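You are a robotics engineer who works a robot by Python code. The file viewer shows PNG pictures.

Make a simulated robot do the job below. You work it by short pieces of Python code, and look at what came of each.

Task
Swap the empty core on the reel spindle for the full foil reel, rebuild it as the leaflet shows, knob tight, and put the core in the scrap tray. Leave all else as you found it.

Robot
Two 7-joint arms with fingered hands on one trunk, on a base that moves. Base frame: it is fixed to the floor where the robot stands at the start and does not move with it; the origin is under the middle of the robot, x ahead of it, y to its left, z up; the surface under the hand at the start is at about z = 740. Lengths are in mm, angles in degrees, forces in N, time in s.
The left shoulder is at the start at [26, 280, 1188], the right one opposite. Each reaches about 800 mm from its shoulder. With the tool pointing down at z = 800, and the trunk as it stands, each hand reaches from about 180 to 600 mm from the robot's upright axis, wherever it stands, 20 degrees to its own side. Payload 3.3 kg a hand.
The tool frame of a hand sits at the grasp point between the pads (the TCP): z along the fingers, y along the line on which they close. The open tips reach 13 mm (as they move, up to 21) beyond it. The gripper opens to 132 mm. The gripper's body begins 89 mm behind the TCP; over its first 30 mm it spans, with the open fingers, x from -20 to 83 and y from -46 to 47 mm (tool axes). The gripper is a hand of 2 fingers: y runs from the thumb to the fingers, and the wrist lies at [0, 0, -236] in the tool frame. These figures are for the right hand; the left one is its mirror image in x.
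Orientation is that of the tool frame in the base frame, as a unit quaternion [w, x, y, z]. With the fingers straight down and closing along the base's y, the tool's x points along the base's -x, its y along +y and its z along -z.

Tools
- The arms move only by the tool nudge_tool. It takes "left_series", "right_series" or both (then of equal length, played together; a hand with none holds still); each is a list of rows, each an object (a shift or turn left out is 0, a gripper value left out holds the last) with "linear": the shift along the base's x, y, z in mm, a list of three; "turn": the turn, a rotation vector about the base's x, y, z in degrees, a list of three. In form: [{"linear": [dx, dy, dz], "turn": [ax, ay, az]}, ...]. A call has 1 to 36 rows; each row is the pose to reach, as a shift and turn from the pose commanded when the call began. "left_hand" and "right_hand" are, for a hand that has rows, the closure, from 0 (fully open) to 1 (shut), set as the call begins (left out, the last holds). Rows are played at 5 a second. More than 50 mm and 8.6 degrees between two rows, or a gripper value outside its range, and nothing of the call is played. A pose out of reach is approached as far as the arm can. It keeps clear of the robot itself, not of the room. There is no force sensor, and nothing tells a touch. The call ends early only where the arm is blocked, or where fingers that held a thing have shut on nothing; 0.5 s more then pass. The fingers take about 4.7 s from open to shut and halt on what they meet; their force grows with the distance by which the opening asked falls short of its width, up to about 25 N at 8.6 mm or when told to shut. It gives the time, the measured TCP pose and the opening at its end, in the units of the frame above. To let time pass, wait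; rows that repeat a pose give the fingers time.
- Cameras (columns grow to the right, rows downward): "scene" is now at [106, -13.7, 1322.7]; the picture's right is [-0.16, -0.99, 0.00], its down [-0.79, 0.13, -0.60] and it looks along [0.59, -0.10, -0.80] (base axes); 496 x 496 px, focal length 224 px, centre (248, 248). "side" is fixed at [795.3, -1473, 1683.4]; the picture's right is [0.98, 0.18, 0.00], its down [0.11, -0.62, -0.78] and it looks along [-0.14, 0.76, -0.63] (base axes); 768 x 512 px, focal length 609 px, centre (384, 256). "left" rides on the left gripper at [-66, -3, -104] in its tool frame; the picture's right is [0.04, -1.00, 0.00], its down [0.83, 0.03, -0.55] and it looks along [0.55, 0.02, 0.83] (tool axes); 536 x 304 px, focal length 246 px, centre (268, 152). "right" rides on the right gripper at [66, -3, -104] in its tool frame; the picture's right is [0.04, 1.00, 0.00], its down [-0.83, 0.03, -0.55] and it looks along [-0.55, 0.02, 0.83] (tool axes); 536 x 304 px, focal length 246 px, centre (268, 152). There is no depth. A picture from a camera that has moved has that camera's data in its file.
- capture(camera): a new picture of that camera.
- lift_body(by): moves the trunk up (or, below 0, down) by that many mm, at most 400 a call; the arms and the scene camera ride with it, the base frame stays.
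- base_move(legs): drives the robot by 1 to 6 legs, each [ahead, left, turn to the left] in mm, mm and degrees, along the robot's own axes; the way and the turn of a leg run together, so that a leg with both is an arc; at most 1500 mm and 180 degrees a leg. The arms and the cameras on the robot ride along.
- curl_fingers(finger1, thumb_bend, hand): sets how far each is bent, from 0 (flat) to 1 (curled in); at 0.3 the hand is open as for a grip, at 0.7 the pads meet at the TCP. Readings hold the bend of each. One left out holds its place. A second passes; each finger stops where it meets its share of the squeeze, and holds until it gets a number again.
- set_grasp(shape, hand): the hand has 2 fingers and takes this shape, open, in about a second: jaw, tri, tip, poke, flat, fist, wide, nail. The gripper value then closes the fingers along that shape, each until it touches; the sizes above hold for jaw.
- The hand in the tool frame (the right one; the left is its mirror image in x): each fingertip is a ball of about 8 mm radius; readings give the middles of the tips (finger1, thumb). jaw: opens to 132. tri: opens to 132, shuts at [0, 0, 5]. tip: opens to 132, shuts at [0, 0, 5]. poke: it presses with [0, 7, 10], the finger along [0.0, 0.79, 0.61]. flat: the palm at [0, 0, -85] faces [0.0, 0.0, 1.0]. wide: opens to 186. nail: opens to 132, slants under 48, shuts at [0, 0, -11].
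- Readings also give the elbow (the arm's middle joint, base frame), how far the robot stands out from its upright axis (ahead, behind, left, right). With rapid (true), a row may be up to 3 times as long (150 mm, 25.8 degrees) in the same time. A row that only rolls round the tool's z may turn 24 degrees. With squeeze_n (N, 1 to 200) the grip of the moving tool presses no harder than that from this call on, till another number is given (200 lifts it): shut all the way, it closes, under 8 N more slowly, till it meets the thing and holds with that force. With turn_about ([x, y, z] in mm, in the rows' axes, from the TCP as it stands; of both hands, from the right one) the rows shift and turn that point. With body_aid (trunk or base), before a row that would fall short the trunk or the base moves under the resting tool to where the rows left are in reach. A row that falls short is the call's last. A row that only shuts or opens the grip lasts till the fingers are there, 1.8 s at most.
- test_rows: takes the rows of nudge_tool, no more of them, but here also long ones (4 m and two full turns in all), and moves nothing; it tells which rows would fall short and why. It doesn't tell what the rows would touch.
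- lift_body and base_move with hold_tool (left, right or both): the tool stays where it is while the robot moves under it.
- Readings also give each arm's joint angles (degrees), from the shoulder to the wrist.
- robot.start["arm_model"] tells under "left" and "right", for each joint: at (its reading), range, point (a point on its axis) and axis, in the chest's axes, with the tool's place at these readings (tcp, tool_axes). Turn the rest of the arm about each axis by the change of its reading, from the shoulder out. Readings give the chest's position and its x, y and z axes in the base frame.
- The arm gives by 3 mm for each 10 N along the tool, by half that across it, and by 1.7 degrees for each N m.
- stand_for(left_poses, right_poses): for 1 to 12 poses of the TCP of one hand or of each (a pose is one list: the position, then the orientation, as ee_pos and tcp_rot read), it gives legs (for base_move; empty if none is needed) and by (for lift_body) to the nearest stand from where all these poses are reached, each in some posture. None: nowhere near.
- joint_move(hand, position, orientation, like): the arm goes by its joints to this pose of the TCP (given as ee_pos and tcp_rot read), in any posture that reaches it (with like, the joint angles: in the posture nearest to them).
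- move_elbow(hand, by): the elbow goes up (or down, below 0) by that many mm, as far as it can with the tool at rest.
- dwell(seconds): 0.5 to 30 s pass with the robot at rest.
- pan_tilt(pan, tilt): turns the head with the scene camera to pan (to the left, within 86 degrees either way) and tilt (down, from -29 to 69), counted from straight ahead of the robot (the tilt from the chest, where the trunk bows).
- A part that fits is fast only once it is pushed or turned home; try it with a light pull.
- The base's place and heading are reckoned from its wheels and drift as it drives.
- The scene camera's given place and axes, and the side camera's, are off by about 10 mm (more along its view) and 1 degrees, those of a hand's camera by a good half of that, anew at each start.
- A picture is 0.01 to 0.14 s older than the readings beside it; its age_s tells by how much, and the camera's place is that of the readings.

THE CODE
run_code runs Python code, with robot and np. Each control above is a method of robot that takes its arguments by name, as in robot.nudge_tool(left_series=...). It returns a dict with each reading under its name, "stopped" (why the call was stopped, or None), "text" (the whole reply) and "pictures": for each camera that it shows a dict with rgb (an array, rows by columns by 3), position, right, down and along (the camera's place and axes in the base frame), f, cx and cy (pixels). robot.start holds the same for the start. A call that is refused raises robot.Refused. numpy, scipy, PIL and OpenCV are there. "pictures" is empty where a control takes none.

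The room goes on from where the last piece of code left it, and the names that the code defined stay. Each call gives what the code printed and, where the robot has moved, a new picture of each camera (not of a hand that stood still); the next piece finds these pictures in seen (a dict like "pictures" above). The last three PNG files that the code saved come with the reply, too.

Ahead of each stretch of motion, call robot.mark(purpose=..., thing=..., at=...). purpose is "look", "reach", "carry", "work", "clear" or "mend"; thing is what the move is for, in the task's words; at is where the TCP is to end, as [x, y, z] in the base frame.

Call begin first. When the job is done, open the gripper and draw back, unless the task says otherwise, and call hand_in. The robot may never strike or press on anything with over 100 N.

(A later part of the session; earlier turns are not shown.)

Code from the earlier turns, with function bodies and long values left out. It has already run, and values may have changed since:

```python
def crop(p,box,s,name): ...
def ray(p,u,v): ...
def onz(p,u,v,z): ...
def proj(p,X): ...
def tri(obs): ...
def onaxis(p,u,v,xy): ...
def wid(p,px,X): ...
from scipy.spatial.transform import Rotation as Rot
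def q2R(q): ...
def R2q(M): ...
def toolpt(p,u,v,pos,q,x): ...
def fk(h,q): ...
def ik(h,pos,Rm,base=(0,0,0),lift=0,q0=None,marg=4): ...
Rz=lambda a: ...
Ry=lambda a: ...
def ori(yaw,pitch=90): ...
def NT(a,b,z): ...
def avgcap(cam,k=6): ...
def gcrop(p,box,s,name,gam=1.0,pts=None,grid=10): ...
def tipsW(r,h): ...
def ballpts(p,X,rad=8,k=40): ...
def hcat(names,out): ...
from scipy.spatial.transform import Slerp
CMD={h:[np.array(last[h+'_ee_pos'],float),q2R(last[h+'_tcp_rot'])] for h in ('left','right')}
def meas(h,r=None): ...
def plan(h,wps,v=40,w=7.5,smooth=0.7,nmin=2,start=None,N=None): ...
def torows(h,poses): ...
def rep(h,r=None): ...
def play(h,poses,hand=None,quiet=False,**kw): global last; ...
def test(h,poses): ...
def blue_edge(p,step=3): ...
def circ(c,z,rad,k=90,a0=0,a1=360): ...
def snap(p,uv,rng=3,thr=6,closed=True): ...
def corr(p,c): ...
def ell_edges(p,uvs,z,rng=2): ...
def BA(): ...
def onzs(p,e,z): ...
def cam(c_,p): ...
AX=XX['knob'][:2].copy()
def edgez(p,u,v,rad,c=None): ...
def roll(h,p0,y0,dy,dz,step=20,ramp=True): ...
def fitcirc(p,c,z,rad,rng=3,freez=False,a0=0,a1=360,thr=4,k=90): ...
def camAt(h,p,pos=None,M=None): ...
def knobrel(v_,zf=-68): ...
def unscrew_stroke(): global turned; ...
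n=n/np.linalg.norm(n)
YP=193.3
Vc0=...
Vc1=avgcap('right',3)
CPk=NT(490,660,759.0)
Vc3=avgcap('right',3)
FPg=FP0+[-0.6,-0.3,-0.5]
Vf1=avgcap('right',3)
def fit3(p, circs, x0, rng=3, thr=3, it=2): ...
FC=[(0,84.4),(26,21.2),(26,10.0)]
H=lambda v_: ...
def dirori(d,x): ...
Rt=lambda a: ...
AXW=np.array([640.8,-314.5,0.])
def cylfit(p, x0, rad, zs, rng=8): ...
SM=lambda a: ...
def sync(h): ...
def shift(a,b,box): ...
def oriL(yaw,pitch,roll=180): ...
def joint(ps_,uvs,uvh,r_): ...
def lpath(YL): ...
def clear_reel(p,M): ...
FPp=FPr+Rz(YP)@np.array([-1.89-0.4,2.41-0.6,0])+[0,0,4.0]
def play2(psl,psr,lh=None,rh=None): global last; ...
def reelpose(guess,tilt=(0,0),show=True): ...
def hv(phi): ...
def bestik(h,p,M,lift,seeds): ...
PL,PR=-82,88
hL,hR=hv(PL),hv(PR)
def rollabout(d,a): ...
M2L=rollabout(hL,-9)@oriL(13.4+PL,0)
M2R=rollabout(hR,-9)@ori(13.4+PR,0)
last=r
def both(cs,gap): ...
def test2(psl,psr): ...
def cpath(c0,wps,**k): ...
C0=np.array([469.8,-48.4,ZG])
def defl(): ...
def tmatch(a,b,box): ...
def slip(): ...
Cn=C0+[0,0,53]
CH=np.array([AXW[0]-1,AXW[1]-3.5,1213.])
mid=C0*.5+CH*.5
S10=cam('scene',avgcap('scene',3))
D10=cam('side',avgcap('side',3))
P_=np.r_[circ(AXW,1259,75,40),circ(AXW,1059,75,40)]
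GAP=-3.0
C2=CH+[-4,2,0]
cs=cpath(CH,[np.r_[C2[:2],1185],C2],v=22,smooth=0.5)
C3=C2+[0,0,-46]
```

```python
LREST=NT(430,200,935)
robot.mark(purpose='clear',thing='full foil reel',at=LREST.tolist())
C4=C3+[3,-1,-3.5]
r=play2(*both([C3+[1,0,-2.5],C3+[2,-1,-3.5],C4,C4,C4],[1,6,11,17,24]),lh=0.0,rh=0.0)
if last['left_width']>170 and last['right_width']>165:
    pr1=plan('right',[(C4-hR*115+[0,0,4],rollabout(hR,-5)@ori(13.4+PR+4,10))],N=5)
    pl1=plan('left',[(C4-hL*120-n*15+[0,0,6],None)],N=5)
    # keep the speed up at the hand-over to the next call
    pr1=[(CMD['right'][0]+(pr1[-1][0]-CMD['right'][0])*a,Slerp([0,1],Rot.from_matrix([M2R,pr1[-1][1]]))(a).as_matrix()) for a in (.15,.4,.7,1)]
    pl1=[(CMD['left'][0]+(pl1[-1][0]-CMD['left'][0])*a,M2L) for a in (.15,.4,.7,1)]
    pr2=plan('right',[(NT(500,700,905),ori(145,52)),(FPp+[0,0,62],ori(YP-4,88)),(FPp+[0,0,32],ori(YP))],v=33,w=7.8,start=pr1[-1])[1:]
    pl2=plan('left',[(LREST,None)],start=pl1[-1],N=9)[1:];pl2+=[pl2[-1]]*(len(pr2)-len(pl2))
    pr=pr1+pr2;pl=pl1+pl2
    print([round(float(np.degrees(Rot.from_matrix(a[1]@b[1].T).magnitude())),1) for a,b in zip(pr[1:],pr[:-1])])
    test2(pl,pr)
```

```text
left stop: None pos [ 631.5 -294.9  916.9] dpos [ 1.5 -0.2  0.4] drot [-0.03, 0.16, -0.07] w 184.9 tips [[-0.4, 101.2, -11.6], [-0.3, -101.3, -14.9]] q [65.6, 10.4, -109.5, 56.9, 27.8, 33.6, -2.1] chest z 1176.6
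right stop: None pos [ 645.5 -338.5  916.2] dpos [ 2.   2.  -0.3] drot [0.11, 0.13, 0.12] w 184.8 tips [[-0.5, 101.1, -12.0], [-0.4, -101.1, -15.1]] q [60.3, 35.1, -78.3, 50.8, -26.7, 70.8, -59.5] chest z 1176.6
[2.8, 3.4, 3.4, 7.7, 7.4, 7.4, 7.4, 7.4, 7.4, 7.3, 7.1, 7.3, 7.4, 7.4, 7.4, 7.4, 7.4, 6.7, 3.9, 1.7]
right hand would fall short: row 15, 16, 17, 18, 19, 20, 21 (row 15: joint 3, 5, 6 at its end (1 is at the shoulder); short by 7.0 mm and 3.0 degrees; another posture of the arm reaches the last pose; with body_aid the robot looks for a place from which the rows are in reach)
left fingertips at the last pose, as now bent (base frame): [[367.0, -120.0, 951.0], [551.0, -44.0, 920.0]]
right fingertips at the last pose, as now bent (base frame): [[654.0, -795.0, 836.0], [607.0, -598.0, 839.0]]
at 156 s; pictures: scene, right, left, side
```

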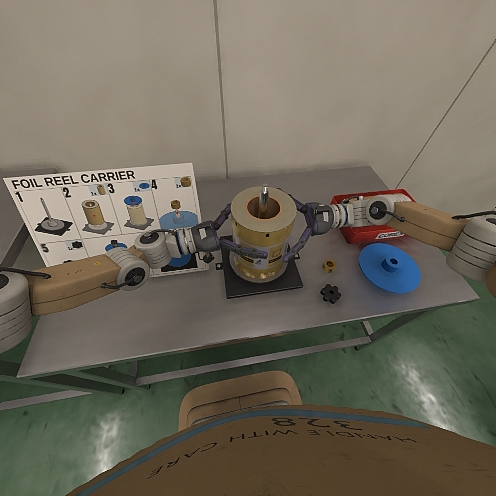

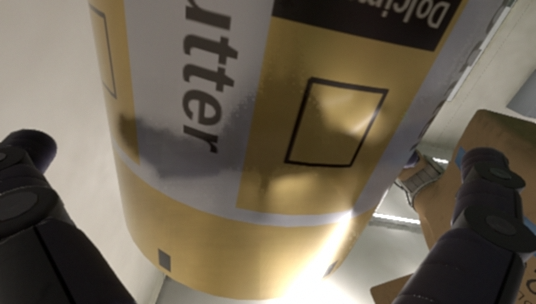

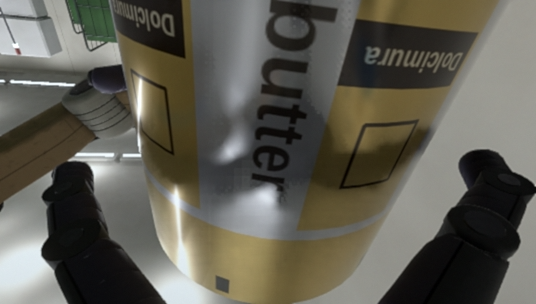

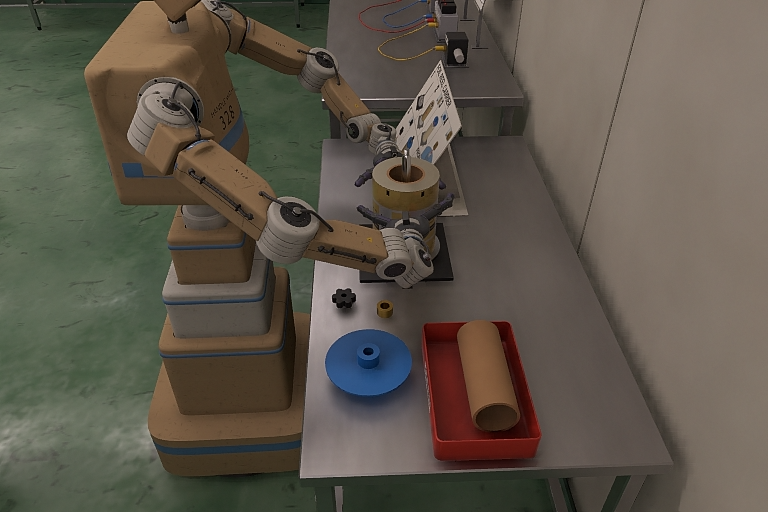

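```python
import io,contextlib
def ok(h,ps):
    tr=robot.test_rows(**{h+'_series':torows(h,ps)});return tr['text'].split('\n')[0][:150]
p0=CMD['right'][0]
for dz in (0,-90):
    for mid in [(NT(500,700,905),ori(145,52)),(NT(490,660,900),ori(125,62)),(NT(480,640,890),ori(115,70))]:
        for yy in (YP,175):
            ps=plan('right',[(C4-hR*105+[0,0,0],rollabout(hR,-5)@ori(13.4+PR+3,14)),(mid[0]+[0,0,dz*.4],mid[1]),(FPp+[0,0,58+dz],ori(yy-5,89)),(FPp+[0,0,32+dz],ori(yy))],v=33,w=7.8)
            print(dz,yy,len(ps),ok('right',ps))
```

```text
0 193.3 20 right hand would fall short: row 14, 15, 16, 17, 18, 19, 20 (row 14: joint 3, 5, 6 at its end (1 is at the shoulder); short by 4.0 mm and 1.0 degrees;
0 175 18 right hand would fall short: row 13, 14, 15, 16, 17, 18 (row 13: joint 3, 5, 6 at its end (1 is at the shoulder); short by 6.0 mm and 2.0 degrees; ano
0 193.3 21 every row is in reach
0 175 19 every row is in reach
0 193.3 23 every row is in reach
0 175 20 every row is in reach
-90 193.3 20 right hand would fall short: row 13, 14, 15, 16, 17, 18, 19, 20 (row 13: joint 3, 4 at its end (1 is at the shoulder); short by 12.0 mm and 4.0 degree
-90 175 18 right hand would fall short: row 13, 14, 15, 16, 17, 18 (row 13: joint 3, 4 at its end (1 is at the shoulder); short by 25.0 mm and 6.0 degrees; anoth
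-90 193.3 21 every row is in reach
-90 175 19 every row is in reach
-90 193.3 23 every row is in reach
-90 175 20 every row is in reach
at 156 s; pictures: scene, side
```

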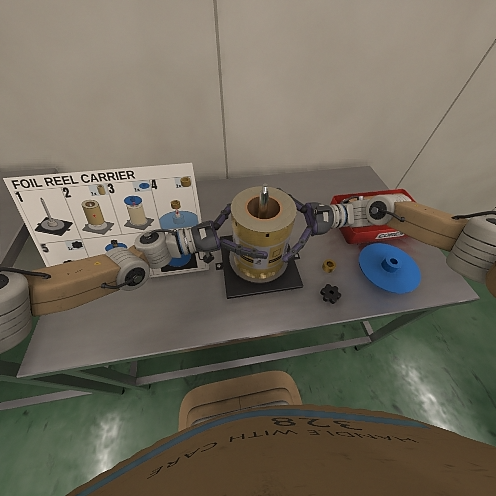

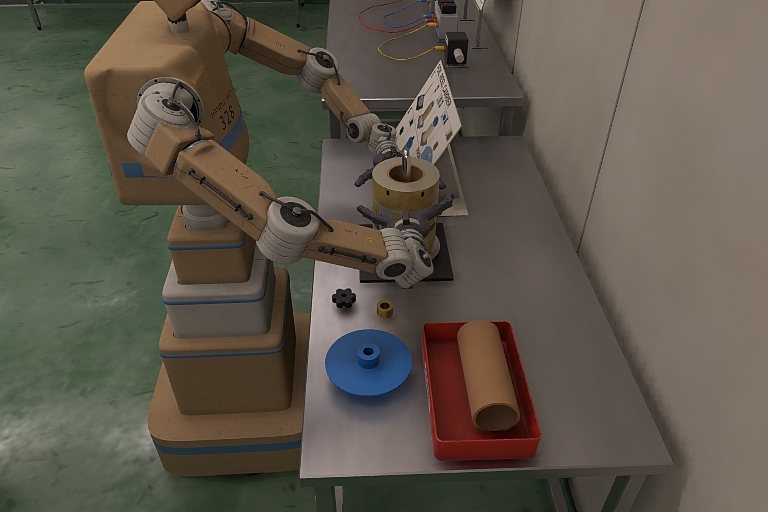

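```python
pr=plan('right',[(C4-hR*105,rollabout(hR,-5)@ori(13.4+PR+3,14)),(NT(490,660,900),ori(125,62)),(FPp+[0,0,58],ori(YP-5,89)),(FPp+[0,0,30],ori(YP))],v=33,w=7.8)
pl=plan('left',[(C4-hL*120-n*15+[0,0,6],None),(LREST,None)],v=30);pl+=[pl[-1]]*(len(pr)-len(pl))
robot.mark(purpose='reach',thing='blue flange',at=FPp.tolist())
r=play2(pl,pr,rh=0.65)
Vf6=avgcap('right',3);ff=fit3(H(Vf6),FC,[0,1,-49,0,0],6,it=3);print(ff)
f=reelpose([641,-314,968])
```

```text
left stop: None pos [462.9 -95.  934.8] dpos [-1.8 -0.2 -0.2] drot [-0.06, 0.1, 0.12] w 184.9 tips [[-0.4, 101.2, -11.6], [-0.3, -101.3, -14.9]] q [71.8, 57.6, -121.9, 99.7, 30.6, 42.2, -15.3] chest z 1176.2
right stop: None pos [ 632.2 -695.2  820.6] dpos [ 2.1  0.8 -1.9] drot [0.09, 0.24, -0.09] w 65.3 tips [[0.0, 40.3, 5.0], [0.6, -41.0, 5.2]] q [106.2, 57.9, -127.3, 83.6, -65.9, 10.3, -154.1] chest z 1176.2
([3.12, 0.93, -50.2, 0.21, 0.43], [78, 75, 120], 0.16)
reel top ([642.27, -314.8, 966.59, 0.16, 0.3], [118, 111], 0.02) in tool [ 45.  -80.1 270.3]
at 161 s; pictures: scene, right, left, side, a.png, b.png
```

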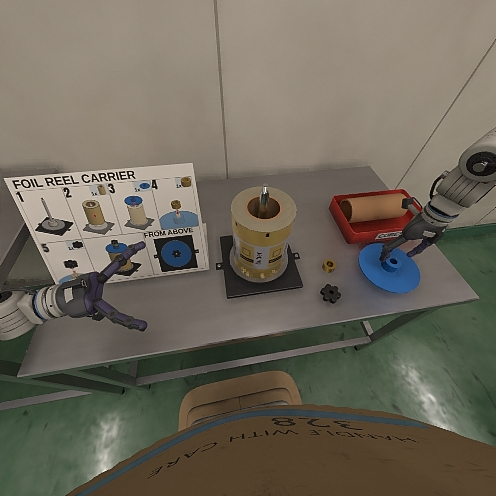

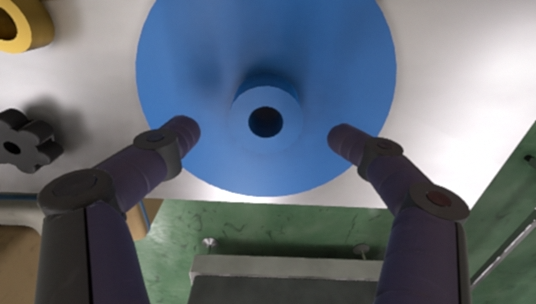

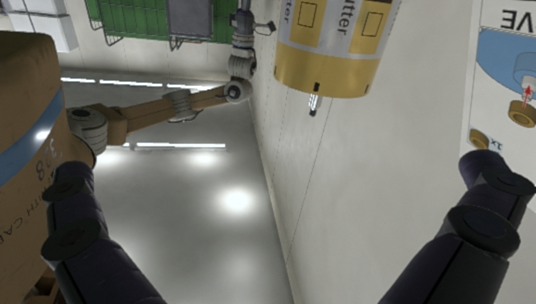

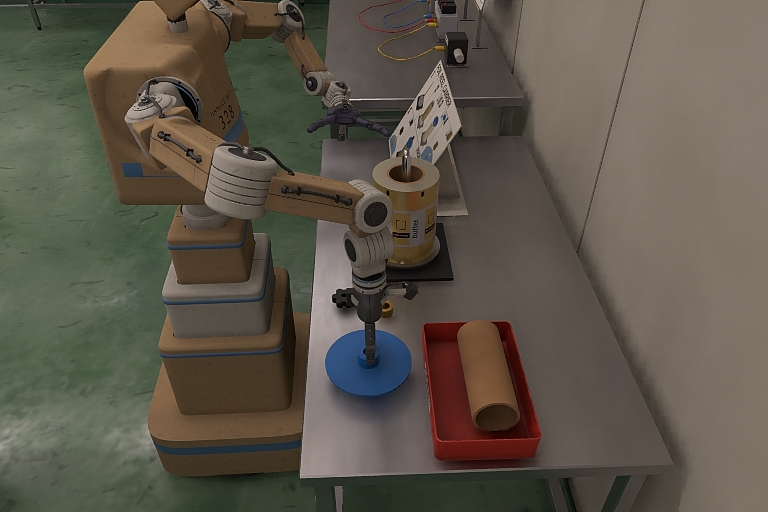

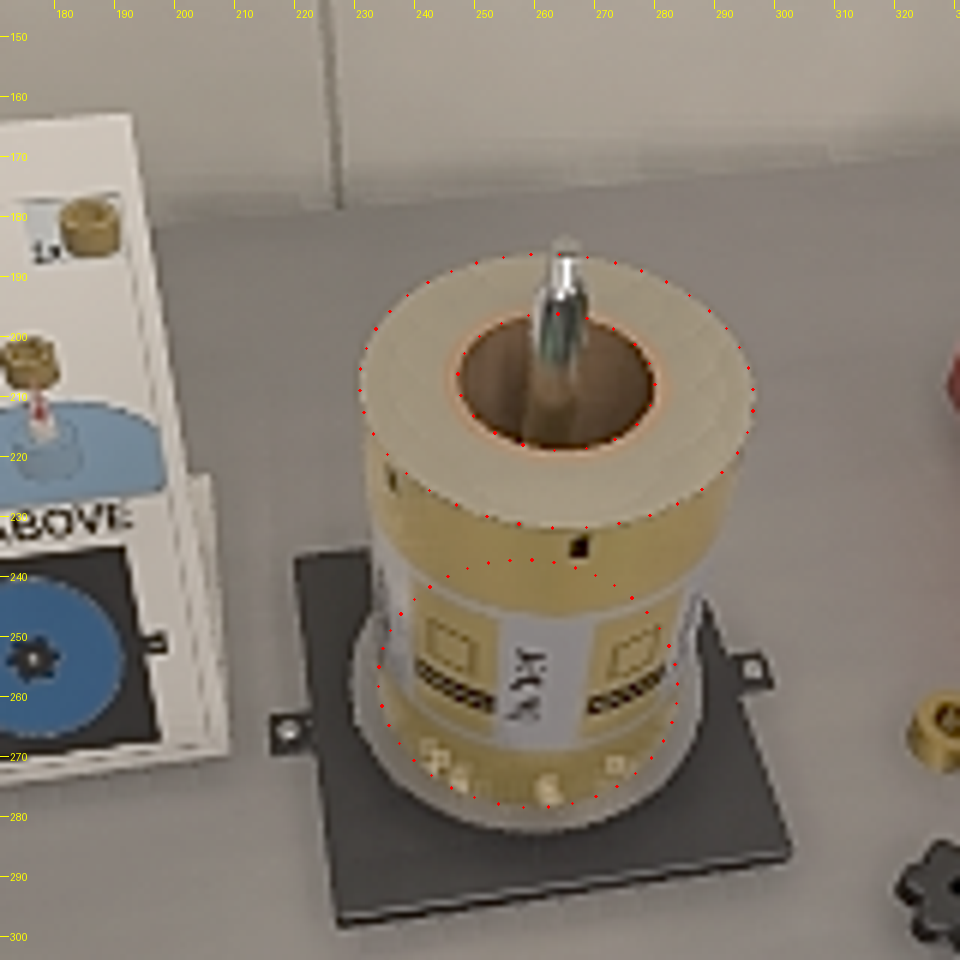

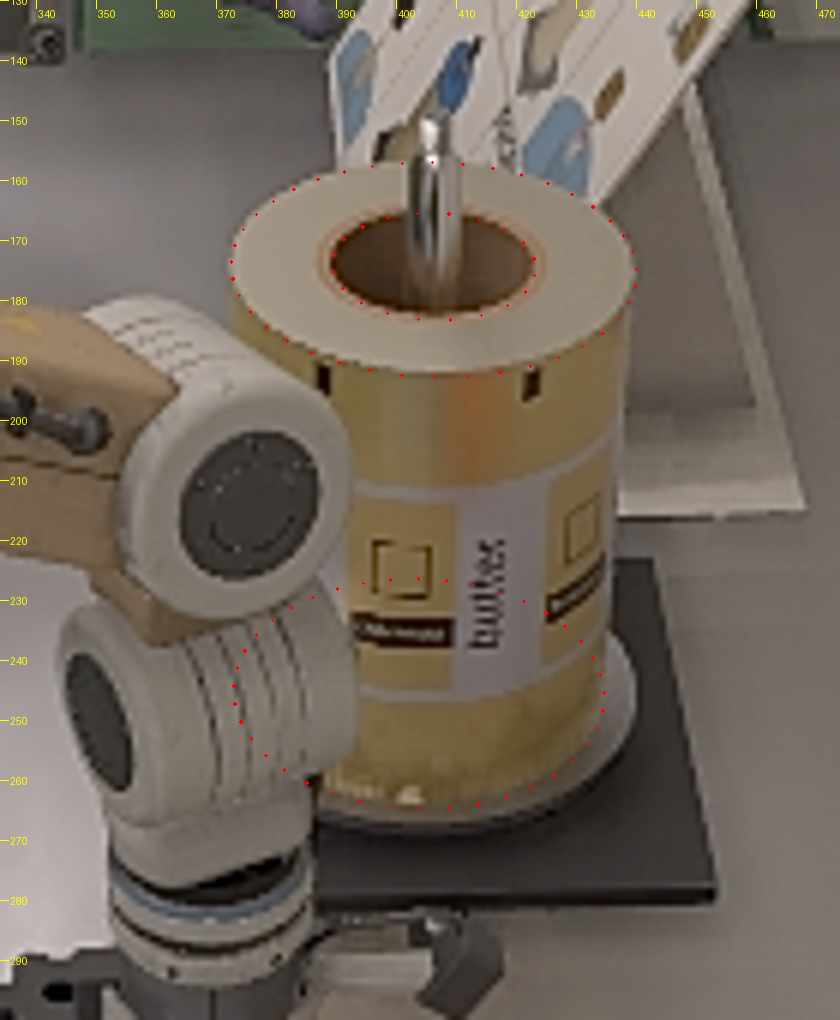

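```python
p0=CMD['right'][0].copy();d=Rz(YP)@(np.array(ff[0][:3])-[0.4,0.5,-20.5]);FPg2=p0+d
r=play('right',[(p0+d*[a,a,b],ori(YP)) for a,b in((.3,.15),(.7,.45),(1,.75),(1,.95),(1,1))],hand=0.70)
ff2=fit3(H(avgcap('right',3)),FC,[0.4,.5,-20.5,0,0],4,it=3);print(ff2)
e=Rz(YP)@(np.array(ff2[0][:3])-[0.4,0.5,-20.5]);e=np.clip(e,-2,2)*0.7;FPg2=FPg2+e
r=play('right',[(FPg2,ori(YP))]*5,hand=1.0)
ff3=fit3(H(avgcap('right',3)),FC,[0.4,.5,-20.5,0,0],4,it=3);print(ff3)
if 35<r['right_width']<44:
    robot.mark(purpose='carry',thing='blue flange',at=FPg.tolist())
    r=robot.lift_body(by=90);last=r
    for h in CMD: CMD[h][0]=CMD[h][0]+[0,0,90];rep(h)
    ff4=fit3(H(avgcap('right',3)),FC,[0.4,.5,-20.5,0,0],4,it=3);print(ff4)
```

```text
right stop: None pos [ 628.9 -697.6  790.6] dpos [ 1.4 -0.6 -2.2] drot [0.09, 0.24, -0.09] w 55.8 tips [[0.0, 36.0, 4.6], [0.4, -37.1, 5.1]] q [101.2, 57.5, -127.4, 82.3, -61.4, 8.9, -154.0] chest z 1176.2
([-0.5, 1.02, -20.16, 0.15, 0.42], [76, 68, 120], 0.24)
right stop: None pos [ 629.2 -697.3  790.6] dpos [ 1.  -0.  -2.4] drot [0.09, 0.24, -0.09] w 38.2 tips [[0.1, 27.5, 5.1], [1.1, -24.6, 4.6]] q [101.2, 57.4, -127.4, 82.3, -61.4, 8.8, -154.0] chest z 1176.2
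([-0.78, 1.32, -19.99, 0.07, 0.36], [72, 60, 120], 0.23)
left stop: None pos [ 463.2  -95.1 1024.9] dpos [-1.5 -0.3 -0.1] drot [0.0, 0.05, 0.05] w 184.9 tips [[-0.4, 101.2, -11.6], [-0.3, -101.3, -14.9]] q [45.5, 60.2, -80.2, 99.7, -0.3, 44.7, -28.1] chest z 1267.2
right stop: None pos [ 629.4 -697.6  881.3] dpos [ 1.2 -0.3 -1.7] drot [0.07, 0.35, -0.09] w 38.1 tips [[0.1, 27.5, 5.1], [1.1, -24.6, 4.6]] q [85.6, 59.5, -102.1, 77.3, -73.5, 1.1, -161.2] chest z 1267.2
([-0.56, 1.34, -19.93, -0.09, -0.56], [74, 70, 120], 0.22)
at 166 s; pictures: scene, right, left, side
```

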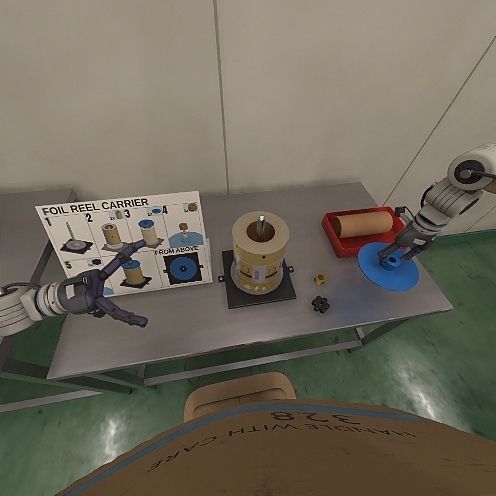

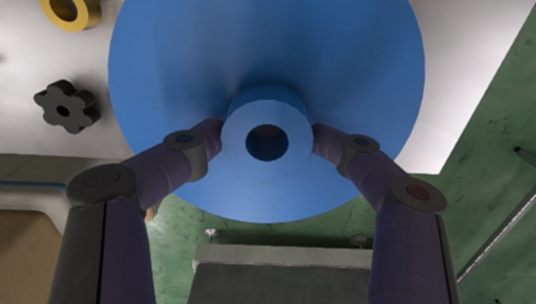

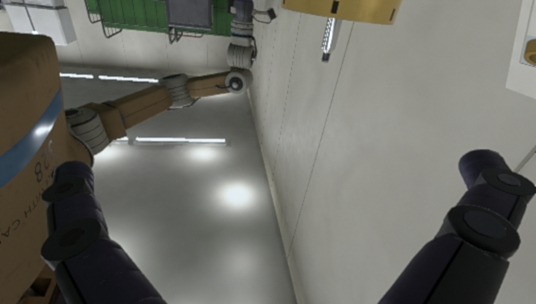

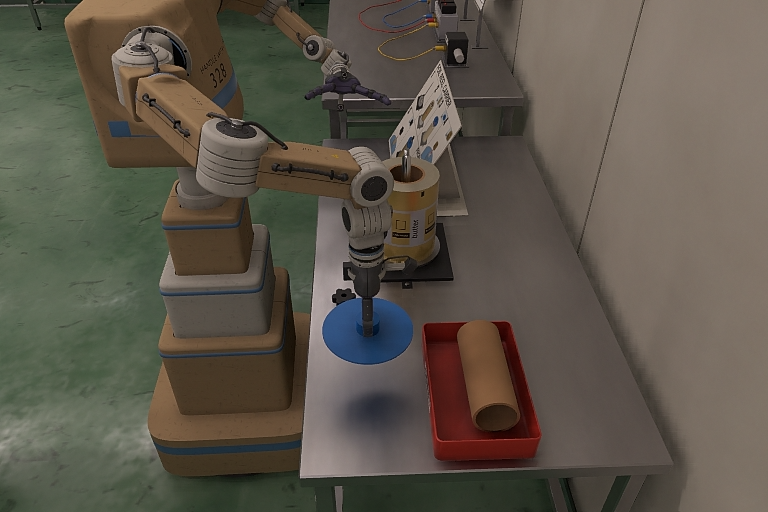

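```python
CMD['right'][0]=CMD['right'][0]+[1.3,0,-2.0]
FT=np.array([640.6,-315.3,993.2])-Rz(YP)@np.array([-0.56+0.96,1.34-0.43,0]);print(FT)
ps=plan('right',[(NT(475,720,1085),None),(FT+[0,0,116],None),(FT+[0,0,100],None)],v=36,smooth=0.7)
print([(int(np.linalg.norm(c[:2]-AXW[:2])),int(c[2]-52)) for c,_ in ps])
if 'every' in ok('right',ps):
    r=play('right',ps)
    ff5=fit3(H(avgcap('right',3)),FC,[0,1,-20,0,0],4,it=3);print(ff5)
    S11=cam('scene',avgcap('scene',4));D11=cam('side',avgcap('side',4));L11=camAt('left',avgcap('left',4),*meas('left'))
    c_=meas('right')[0]+Rz(YP)@np.array(ff5[0][:3]);print(c_)
    ln=np.array([[AX[0],AX[1],z] for z in range(980,1110,10)])
    gcrop(S11,(225,160,305,250),8,'a.png',0.7,proj(S11,ln));gcrop(D11,(365,95,450,185),8,'b.png',0.7,proj(D11,ln));gcrop(L11,(250,0,400,130),6,'c.png',0.7,proj(L11,ln))
```

```text
[ 640.8 -314.3  993.2]
[(377, 839), (366, 860), (350, 891), (333, 922), (317, 953), (301, 983), (284, 1012), (259, 1030), (227, 1037), (192, 1040), (158, 1043), (123, 1046), (88, 1049), (54, 1052), (22, 1052), (5, 1045), (0, 1041)]
right stop: None pos [ 640.7 -314.1 1095.5] dpos [-0.1  0.2  2.3] drot [-0.03, 0.23, -0.09] w 38.1 tips [[0.1, 27.5, 5.1], [-0.2, -25.7, 4.1]] q [120.9, -9.8, -134.7, 51.1, -69.3, 53.7, -120.6] chest z 1267.3
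([-0.65, 1.31, -19.88, -0.06, -0.16], [73, 81, 120], 0.24)
[ 641.6 -315.2 1075.6]
at 171 s; pictures: scene, right, side, a.png, b.png, c.png
```

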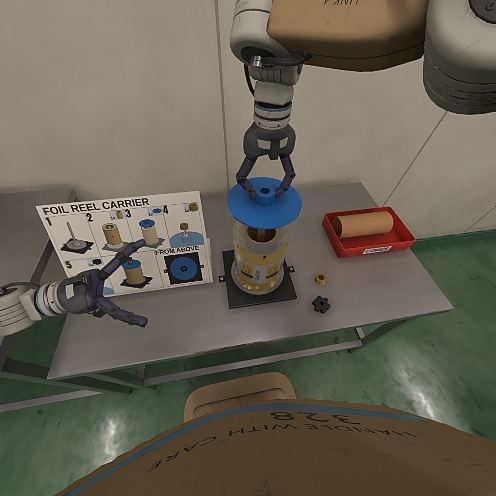

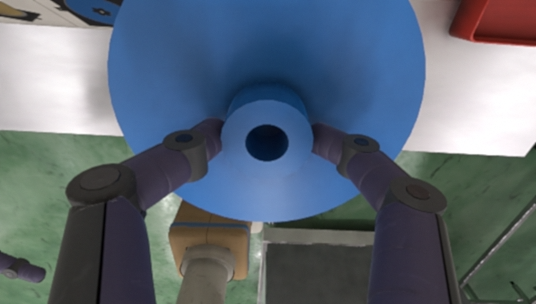

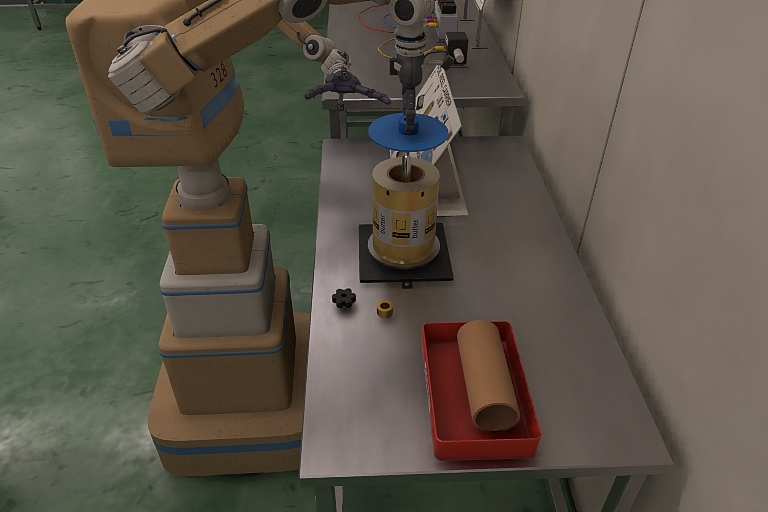

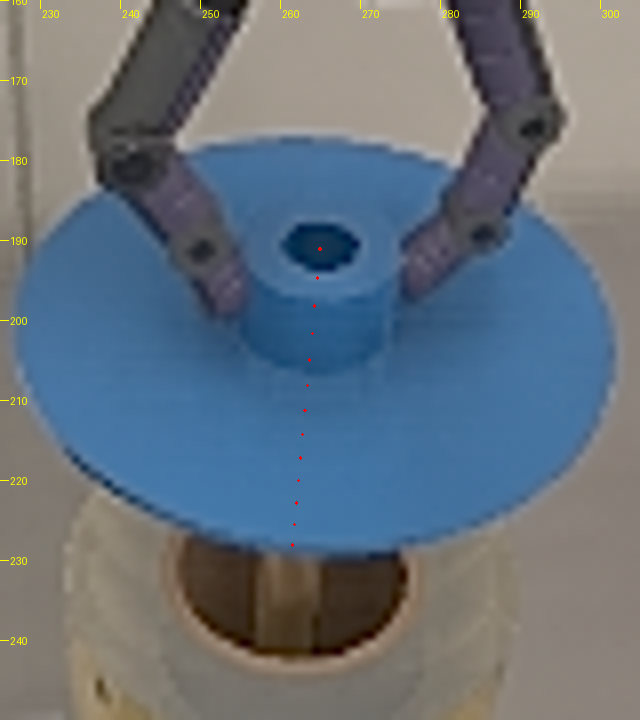

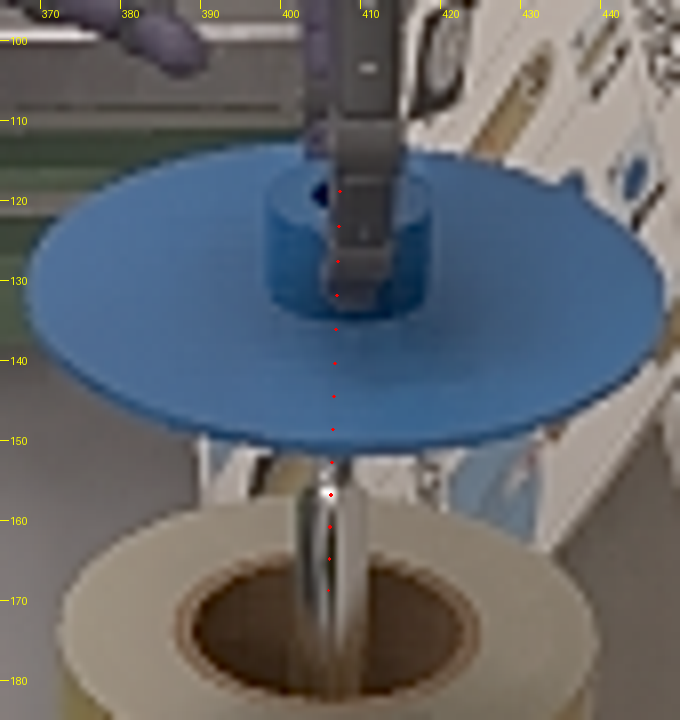

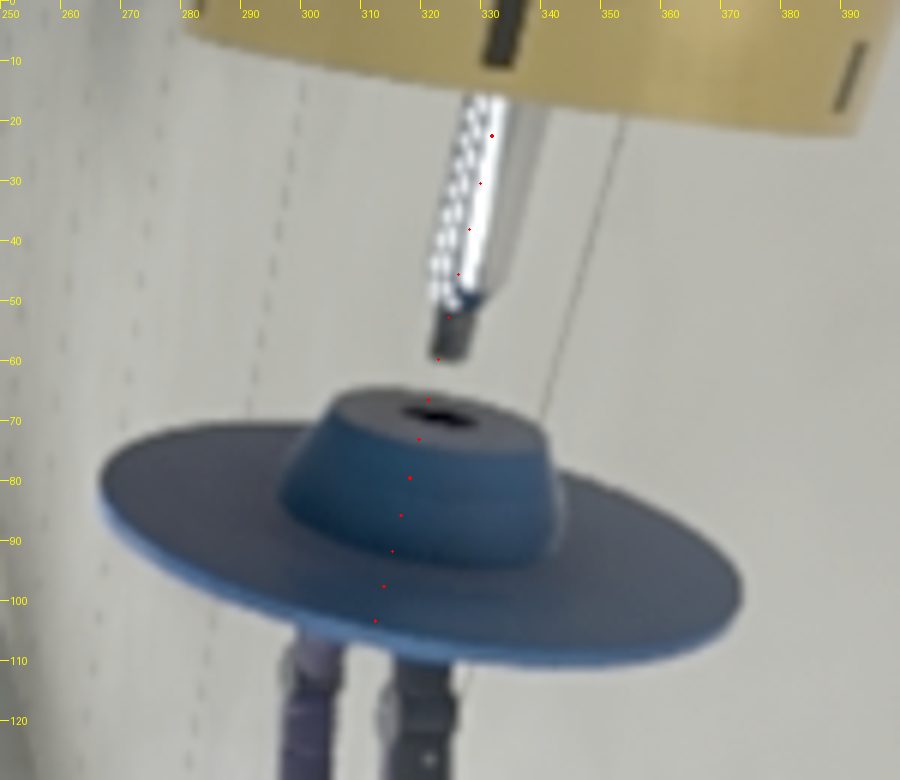

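```python
FT2=FT-n*0.8+[0,0,-1.5]
r=play('right',[(FT2+[0,0,d],ori(YP)) for d in (98,92,85,78,71,64)])
dz=meas('right')[0][2]-CMD['right'][0][2];f_=fit3(H(avgcap('right',2)),FC,[0,1,-20,0,0],4,it=3);print(f_)
if dz<4.5 and f_[0][2]<-18.5:
    r=play('right',[(FT2+[0,0,d],ori(YP)) for d in (58,47,35,24,15,8,3,0,-2.5)])
    Vf7=avgcap('right',3);print(fit3(H(Vf7),FC,[0,1,-20,0,0],4,it=3))
    gcrop(Vf1,(200,70,330,230),4,'/tmp/t0.jpg',0.6);gcrop(Vf7,(200,70,330,230),4,'/tmp/t1.jpg',0.6);hcat(['/tmp/t0.jpg','/tmp/t1.jpg'],'a.png')
    gcrop(avgcap('left',3),(260,0,410,90),6,'b.png',0.7)
```

```text
right stop: None pos [ 639.7 -314.6 1055.4] dpos [-0.3 -0.1 -0.3] drot [-0.03, 0.23, -0.09] w 38.1 tips [[0.1, 27.5, 5.1], [-0.2, -25.7, 4.1]] q [116.7, -6.8, -130.4, 55.7, -67.5, 45.3, -117.2] chest z 1267.3
([-0.71, 1.28, -19.89, -0.07, 0.04], [73, 77, 120], 0.24)
right stop: None pos [ 638.2 -314.3  991.9] dpos [-1.8  0.2  2.7] drot [-0.01, 0.11, -0.21] w 37.9 tips [[1.0, 27.2, 4.2], [-0.2, -25.7, 4.1]] q [109.1, -5.1, -129.4, 57.9, -63.0, 36.7, -113.8] chest z 1267.4
([-1.21, 1.14, -19.6, 0.15, -0.23], [73, 78, 86], 0.14)
at 174 s; pictures: scene, right, side, a.png, b.png
```

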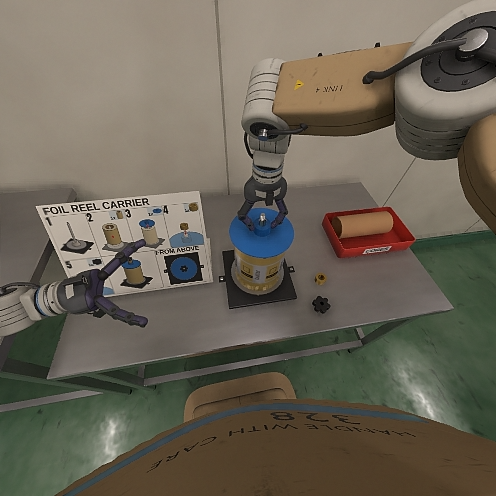

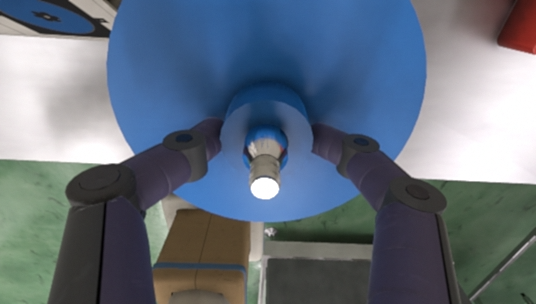

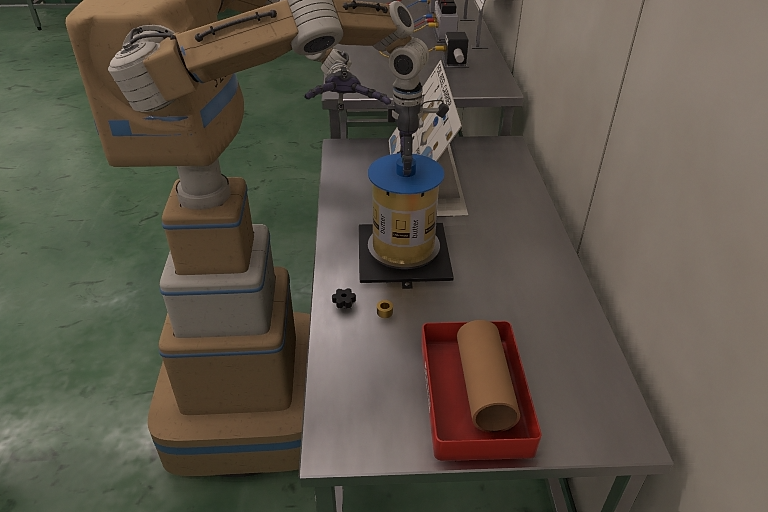

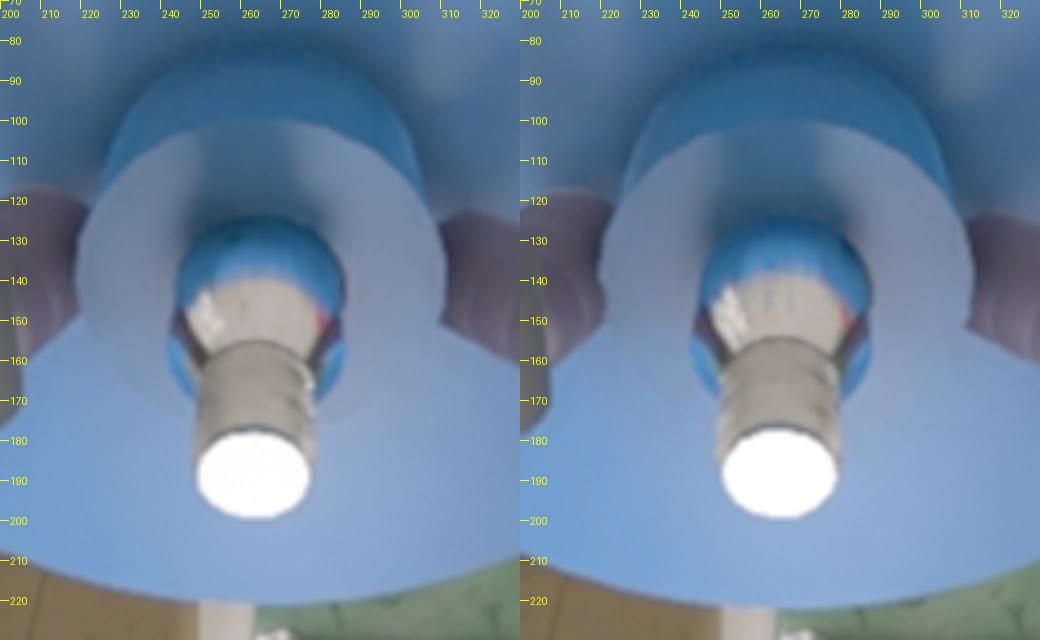

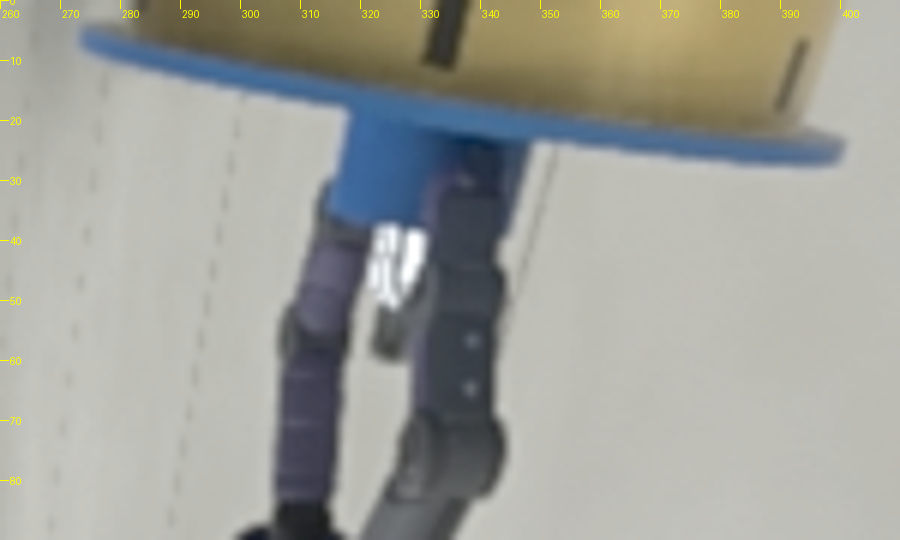

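```python
robot.mark(purpose='clear',thing='blue flange',at=(FT2+[0,0,70]).tolist())
r=play('right',[(FT2+[0,0,0.5],ori(YP))]*3,hand=0.68)
CPp=CPk+[1.2,-0.5,5]
if r['right_width']>52:
    robot.mark(purpose='reach',thing='brass collar',at=CPp.tolist())
    ps=plan('right',[(FT2+[0,0,76],None),(NT(505,620,1055),None),(CPp+[0,0,190],None),(CPp+[0,0,8],None)],v=40,smooth=0.45)+[(CPp,ori(YP))]
    r=play('right',ps)
    COL=[(0,17.8),(0,10.0)]
    def colfit(v_,g):
        p=H(v_);a=fitcirc(p,g[:2],g[2],17.8,6,True)[0];a=fitcirc(p,a[:2],a[2],17.8,2,True);b=fitcirc(p,a[0][:2],a[0][2],10,2);print(a,b);return np.array(a[0])
    colfit(Vc0,[1.5,1.4,4.5]);colfit(Vc1,[0,0,3.5]);colfit(Vc3,[-1,0,3])
    Vc5=avgcap('right',3);cf=colfit(Vc5,[0.5,0.5,-3]);p=H(Vc5)
    gcrop(p,(200,60,330,180),6,'a.png',0.6,proj(p,np.r_[circ(cf,cf[2],17.8,30),circ(cf,cf[2]-20,17.8,30)]))
```

```text
right stop: None pos [ 639.1 -315.   993.1] dpos [-0.9 -0.5  0.9] drot [-0.03, 0.23, -0.21] w 59.6 tips [[-0.2, 36.8, 4.8], [0.4, -38.2, 5.0]] q [109.2, -5.0, -129.3, 58.1, -63.1, 36.8, -113.9] chest z 1267.3
right stop: None pos [ 630.  -530.2  764.8] dpos [-0.9 -1.3  0.8] drot [-0.03, 0.23, -0.21] w 59.6 tips [[-0.2, 36.8, 4.8], [0.4, -38.2, 5.0]] q [80.2, 27.3, -127.0, 66.6, -47.7, 6.5, -134.3] chest z 1267.9
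([1.22, 1.41, 5.26], 90, 0.01) ([1.29, 1.36, 9.95], 76, 0.04)
([-0.61, -0.08, 4.32], 90, 0.01) ([-0.57, -0.13, 9.91], 76, 0.04)
([-1.44, -0.39, 3.47], 86, 0.11) ([-1.41, -0.39, 10.21], 90, 0.08)
([-1.45, -0.47, -3.96], 88, 0.02) ([-1.41, -0.39, 10.29], 90, 0.08)
at 180 s; pictures: scene, right, side, a.png
```

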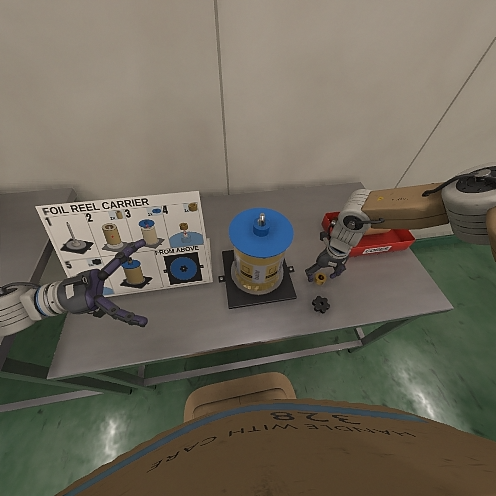

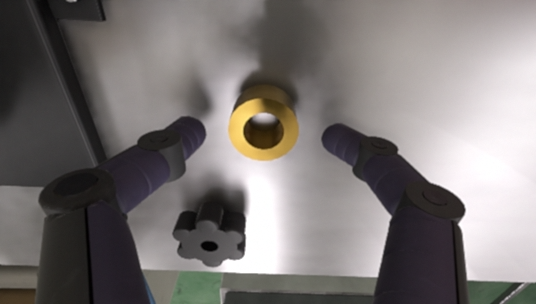

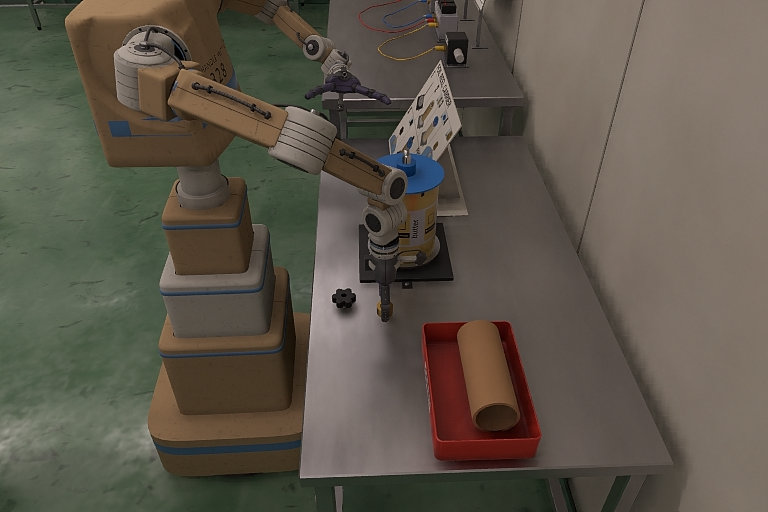

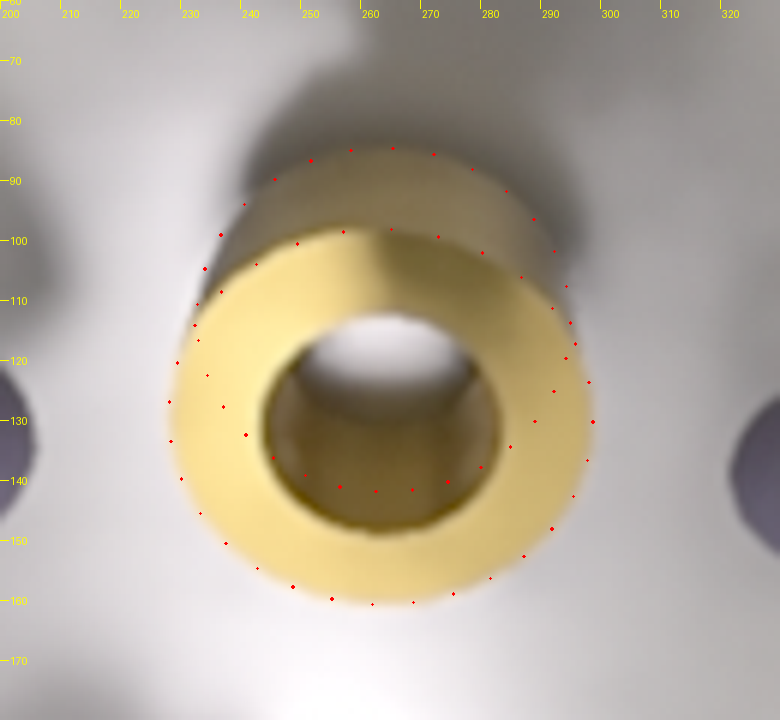

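```python
p0=CMD['right'][0].copy();d=Rz(YP)@(cf-[0.3,0.3,3.2]);CPg2=p0+d
r=play('right',[(p0+d*.6,ori(YP)),(CPg2,ori(YP))],hand=0.75)
cf2=colfit(avgcap('right',3),[0.3,0.3,3.2]);CPg2=CPg2+np.clip(Rz(YP)@(cf2-[0.3,0.3,3.2]),-1.5,1.5)*0.7
r=play('right',[(CPg2,ori(YP))]*5,hand=1.0)
cf3=colfit(avgcap('right',3),[0.3,0.3,3.2])
CT=np.array([640.7,-315.1,1015.6])-Rz(YP)@np.array([cf3[0],cf3[1],0]);print(CT)
if 29<r['right_width']<38:
    robot.mark(purpose='carry',thing='brass collar',at=CT.tolist())
    ps=[(CPg2+[0,0,4],ori(YP))];ps+=plan('right',[(CPg2+[0,0,190],None),(NT(505,620,1055),None),(CT+[0,0,60],None),(CT+[0,0,42],None)],v=38,smooth=0.5,start=ps[-1])
    r=play('right',ps)
    Vc6=avgcap('right',3);cf4=colfit(Vc6,cf3);p=H(Vc6);print(fit3(p,FC[:2],[0,0,-85,0,0],5,it=3),fitcirc(p,[0,0],-85,84.4,4,True))
    gcrop(p,(200,40,330,180),5,'a.png',0.6,proj(p,np.r_[circ(cf4,cf4[2],17.8,30),circ(cf4,cf4[2]-20,17.8,30)]))
    L12=camAt('left',avgcap('left',3),*meas('left'));gcrop(L12,(280,20,370,110),8,'b.png',0.7,proj(L11,ln))
```

```text
right stop: None pos [ 631.4 -528.   758.9] dpos [-1.  -0.3  2.1] drot [-0.03, 0.23, -0.09] w 41.3 tips [[0.1, 25.2, 4.0], [-0.9, -27.7, 3.4]] q [79.2, 26.1, -127.2, 64.6, -47.2, 7.2, -134.7] chest z 1267.9
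([0.35, 1.22, 1.85], 88, 0.07) ([0.42, 1.28, 10.26], 90, 0.06)
right stop: None pos [ 632.6 -528.2  756.5] dpos [0.  0.1 0.6] drot [-0.03, 0.23, -0.09] w 30.9 tips [[0.3, 22.1, 4.5], [-0.3, -22.7, 3.6]] q [79.0, 26.1, -127.2, 64.3, -47.0, 7.2, -134.8] chest z 1267.9
([0.19, -0.0, 3.66], 85, 0.11) ([0.3, 0.05, 10.2], 90, 0.05)
[ 640.9 -315.1 1015.6]
right stop: None pos [ 639.1 -314.4 1058.7] dpos [-1.8  0.7  1.1] drot [-0.03, 0.23, -0.09] w 30.8 tips [[0.3, 22.1, 4.5], [-0.3, -22.7, 3.6]] q [115.4, -6.9, -127.0, 52.6, -72.8, 43.4, -121.4] chest z 1266.5
([-0.32, 0.06, 4.93], 86, 0.01) ([-0.49, 0.06, 9.99], 90, 0.03)
([-1.1, 2.06, -86.71, 0.12, -0.53], [69, 78], 0.18) ([-0.73, 2.16, -86.6], 60, 0.19)
at 187 s; pictures: scene, right, side, a.png, b.png
```

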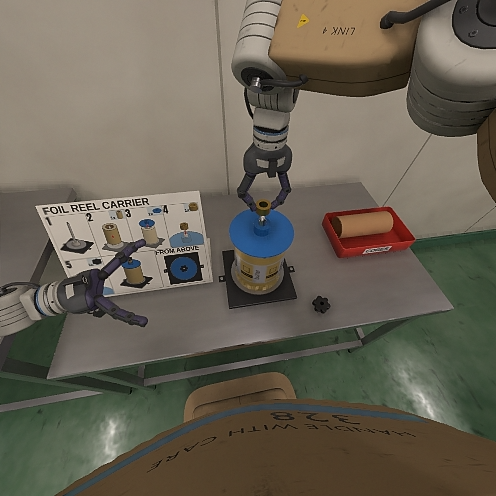

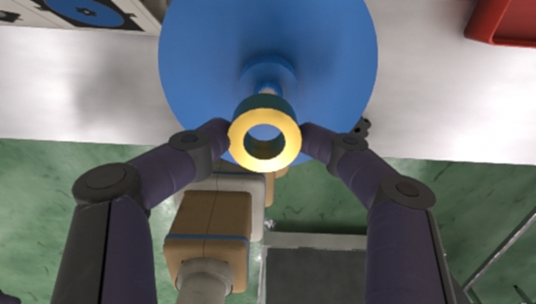

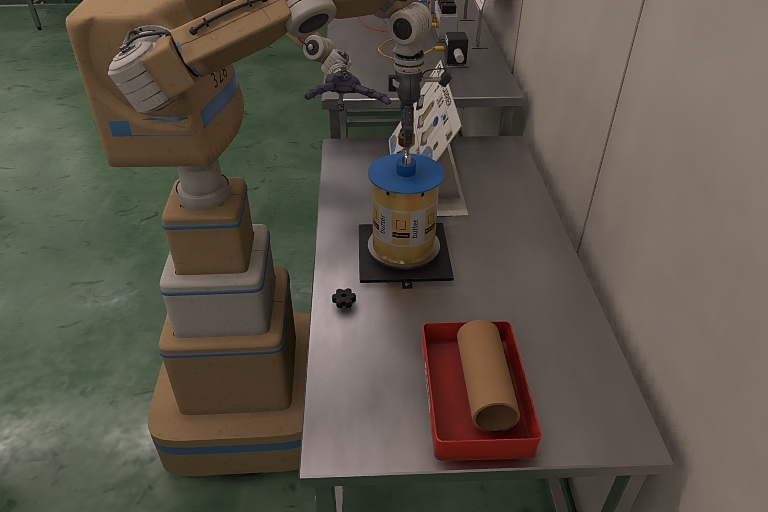

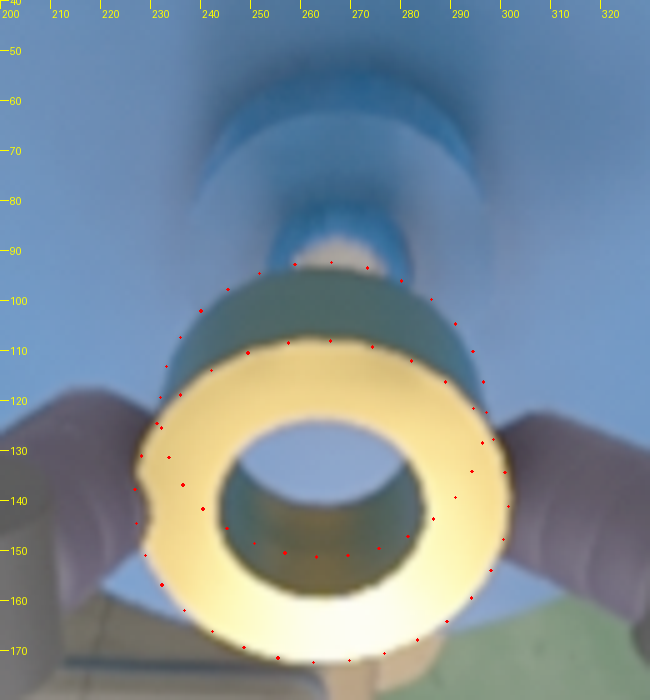

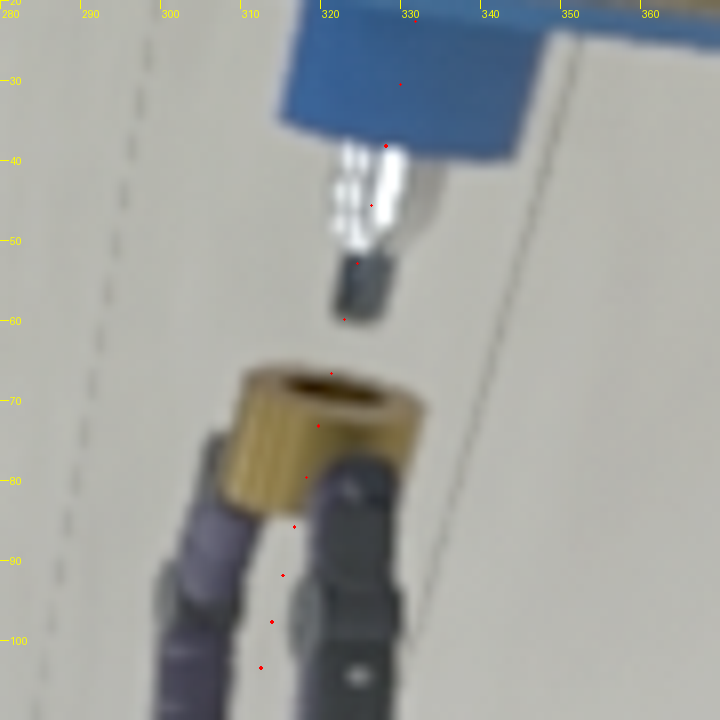

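```python
p0=CMD['right'][0].copy();CT2=p0+Rz(YP)@np.array([-0.9,1.6,-44.2])
r=play('right',[(CT2+[0,0,d],ori(YP)) for d in (41,35,28,21,15,9,4,1,-1.5)])
Vc7=avgcap('right',3);cf5=colfit(Vc7,cf4);print(fitcirc(H(Vc7),[0,0],-42,84.4,4,True),CT2)
gcrop(Vc1,(200,70,330,190),4,'/tmp/t0.jpg',0.6);gcrop(Vc7,(200,70,330,190),4,'/tmp/t1.jpg',0.6);hcat(['/tmp/t0.jpg','/tmp/t1.jpg'],'a.png')
gcrop(avgcap('left',3),(280,10,370,90),7,'b.png',0.7)
```

```text
right stop: None pos [ 641.  -316.5 1016.1] dpos [-1.1 -0.1  4.2] drot [0.09, 0.24, -0.09] w 30.6 tips [[0.3, 22.1, 4.5], [-0.3, -22.7, 3.6]] q [110.2, -4.9, -125.7, 55.1, -69.2, 37.0, -118.7] chest z 1267.3
([-0.43, -0.29, 5.14], 86, 0.02) ([-0.38, -0.34, 9.97], 76, 0.04)
([0.37, -0.27, -42.1], 56, 0.12) [ 642.1 -316.4 1013.4]
at 189 s; pictures: scene, right, side, a.png, b.png
```

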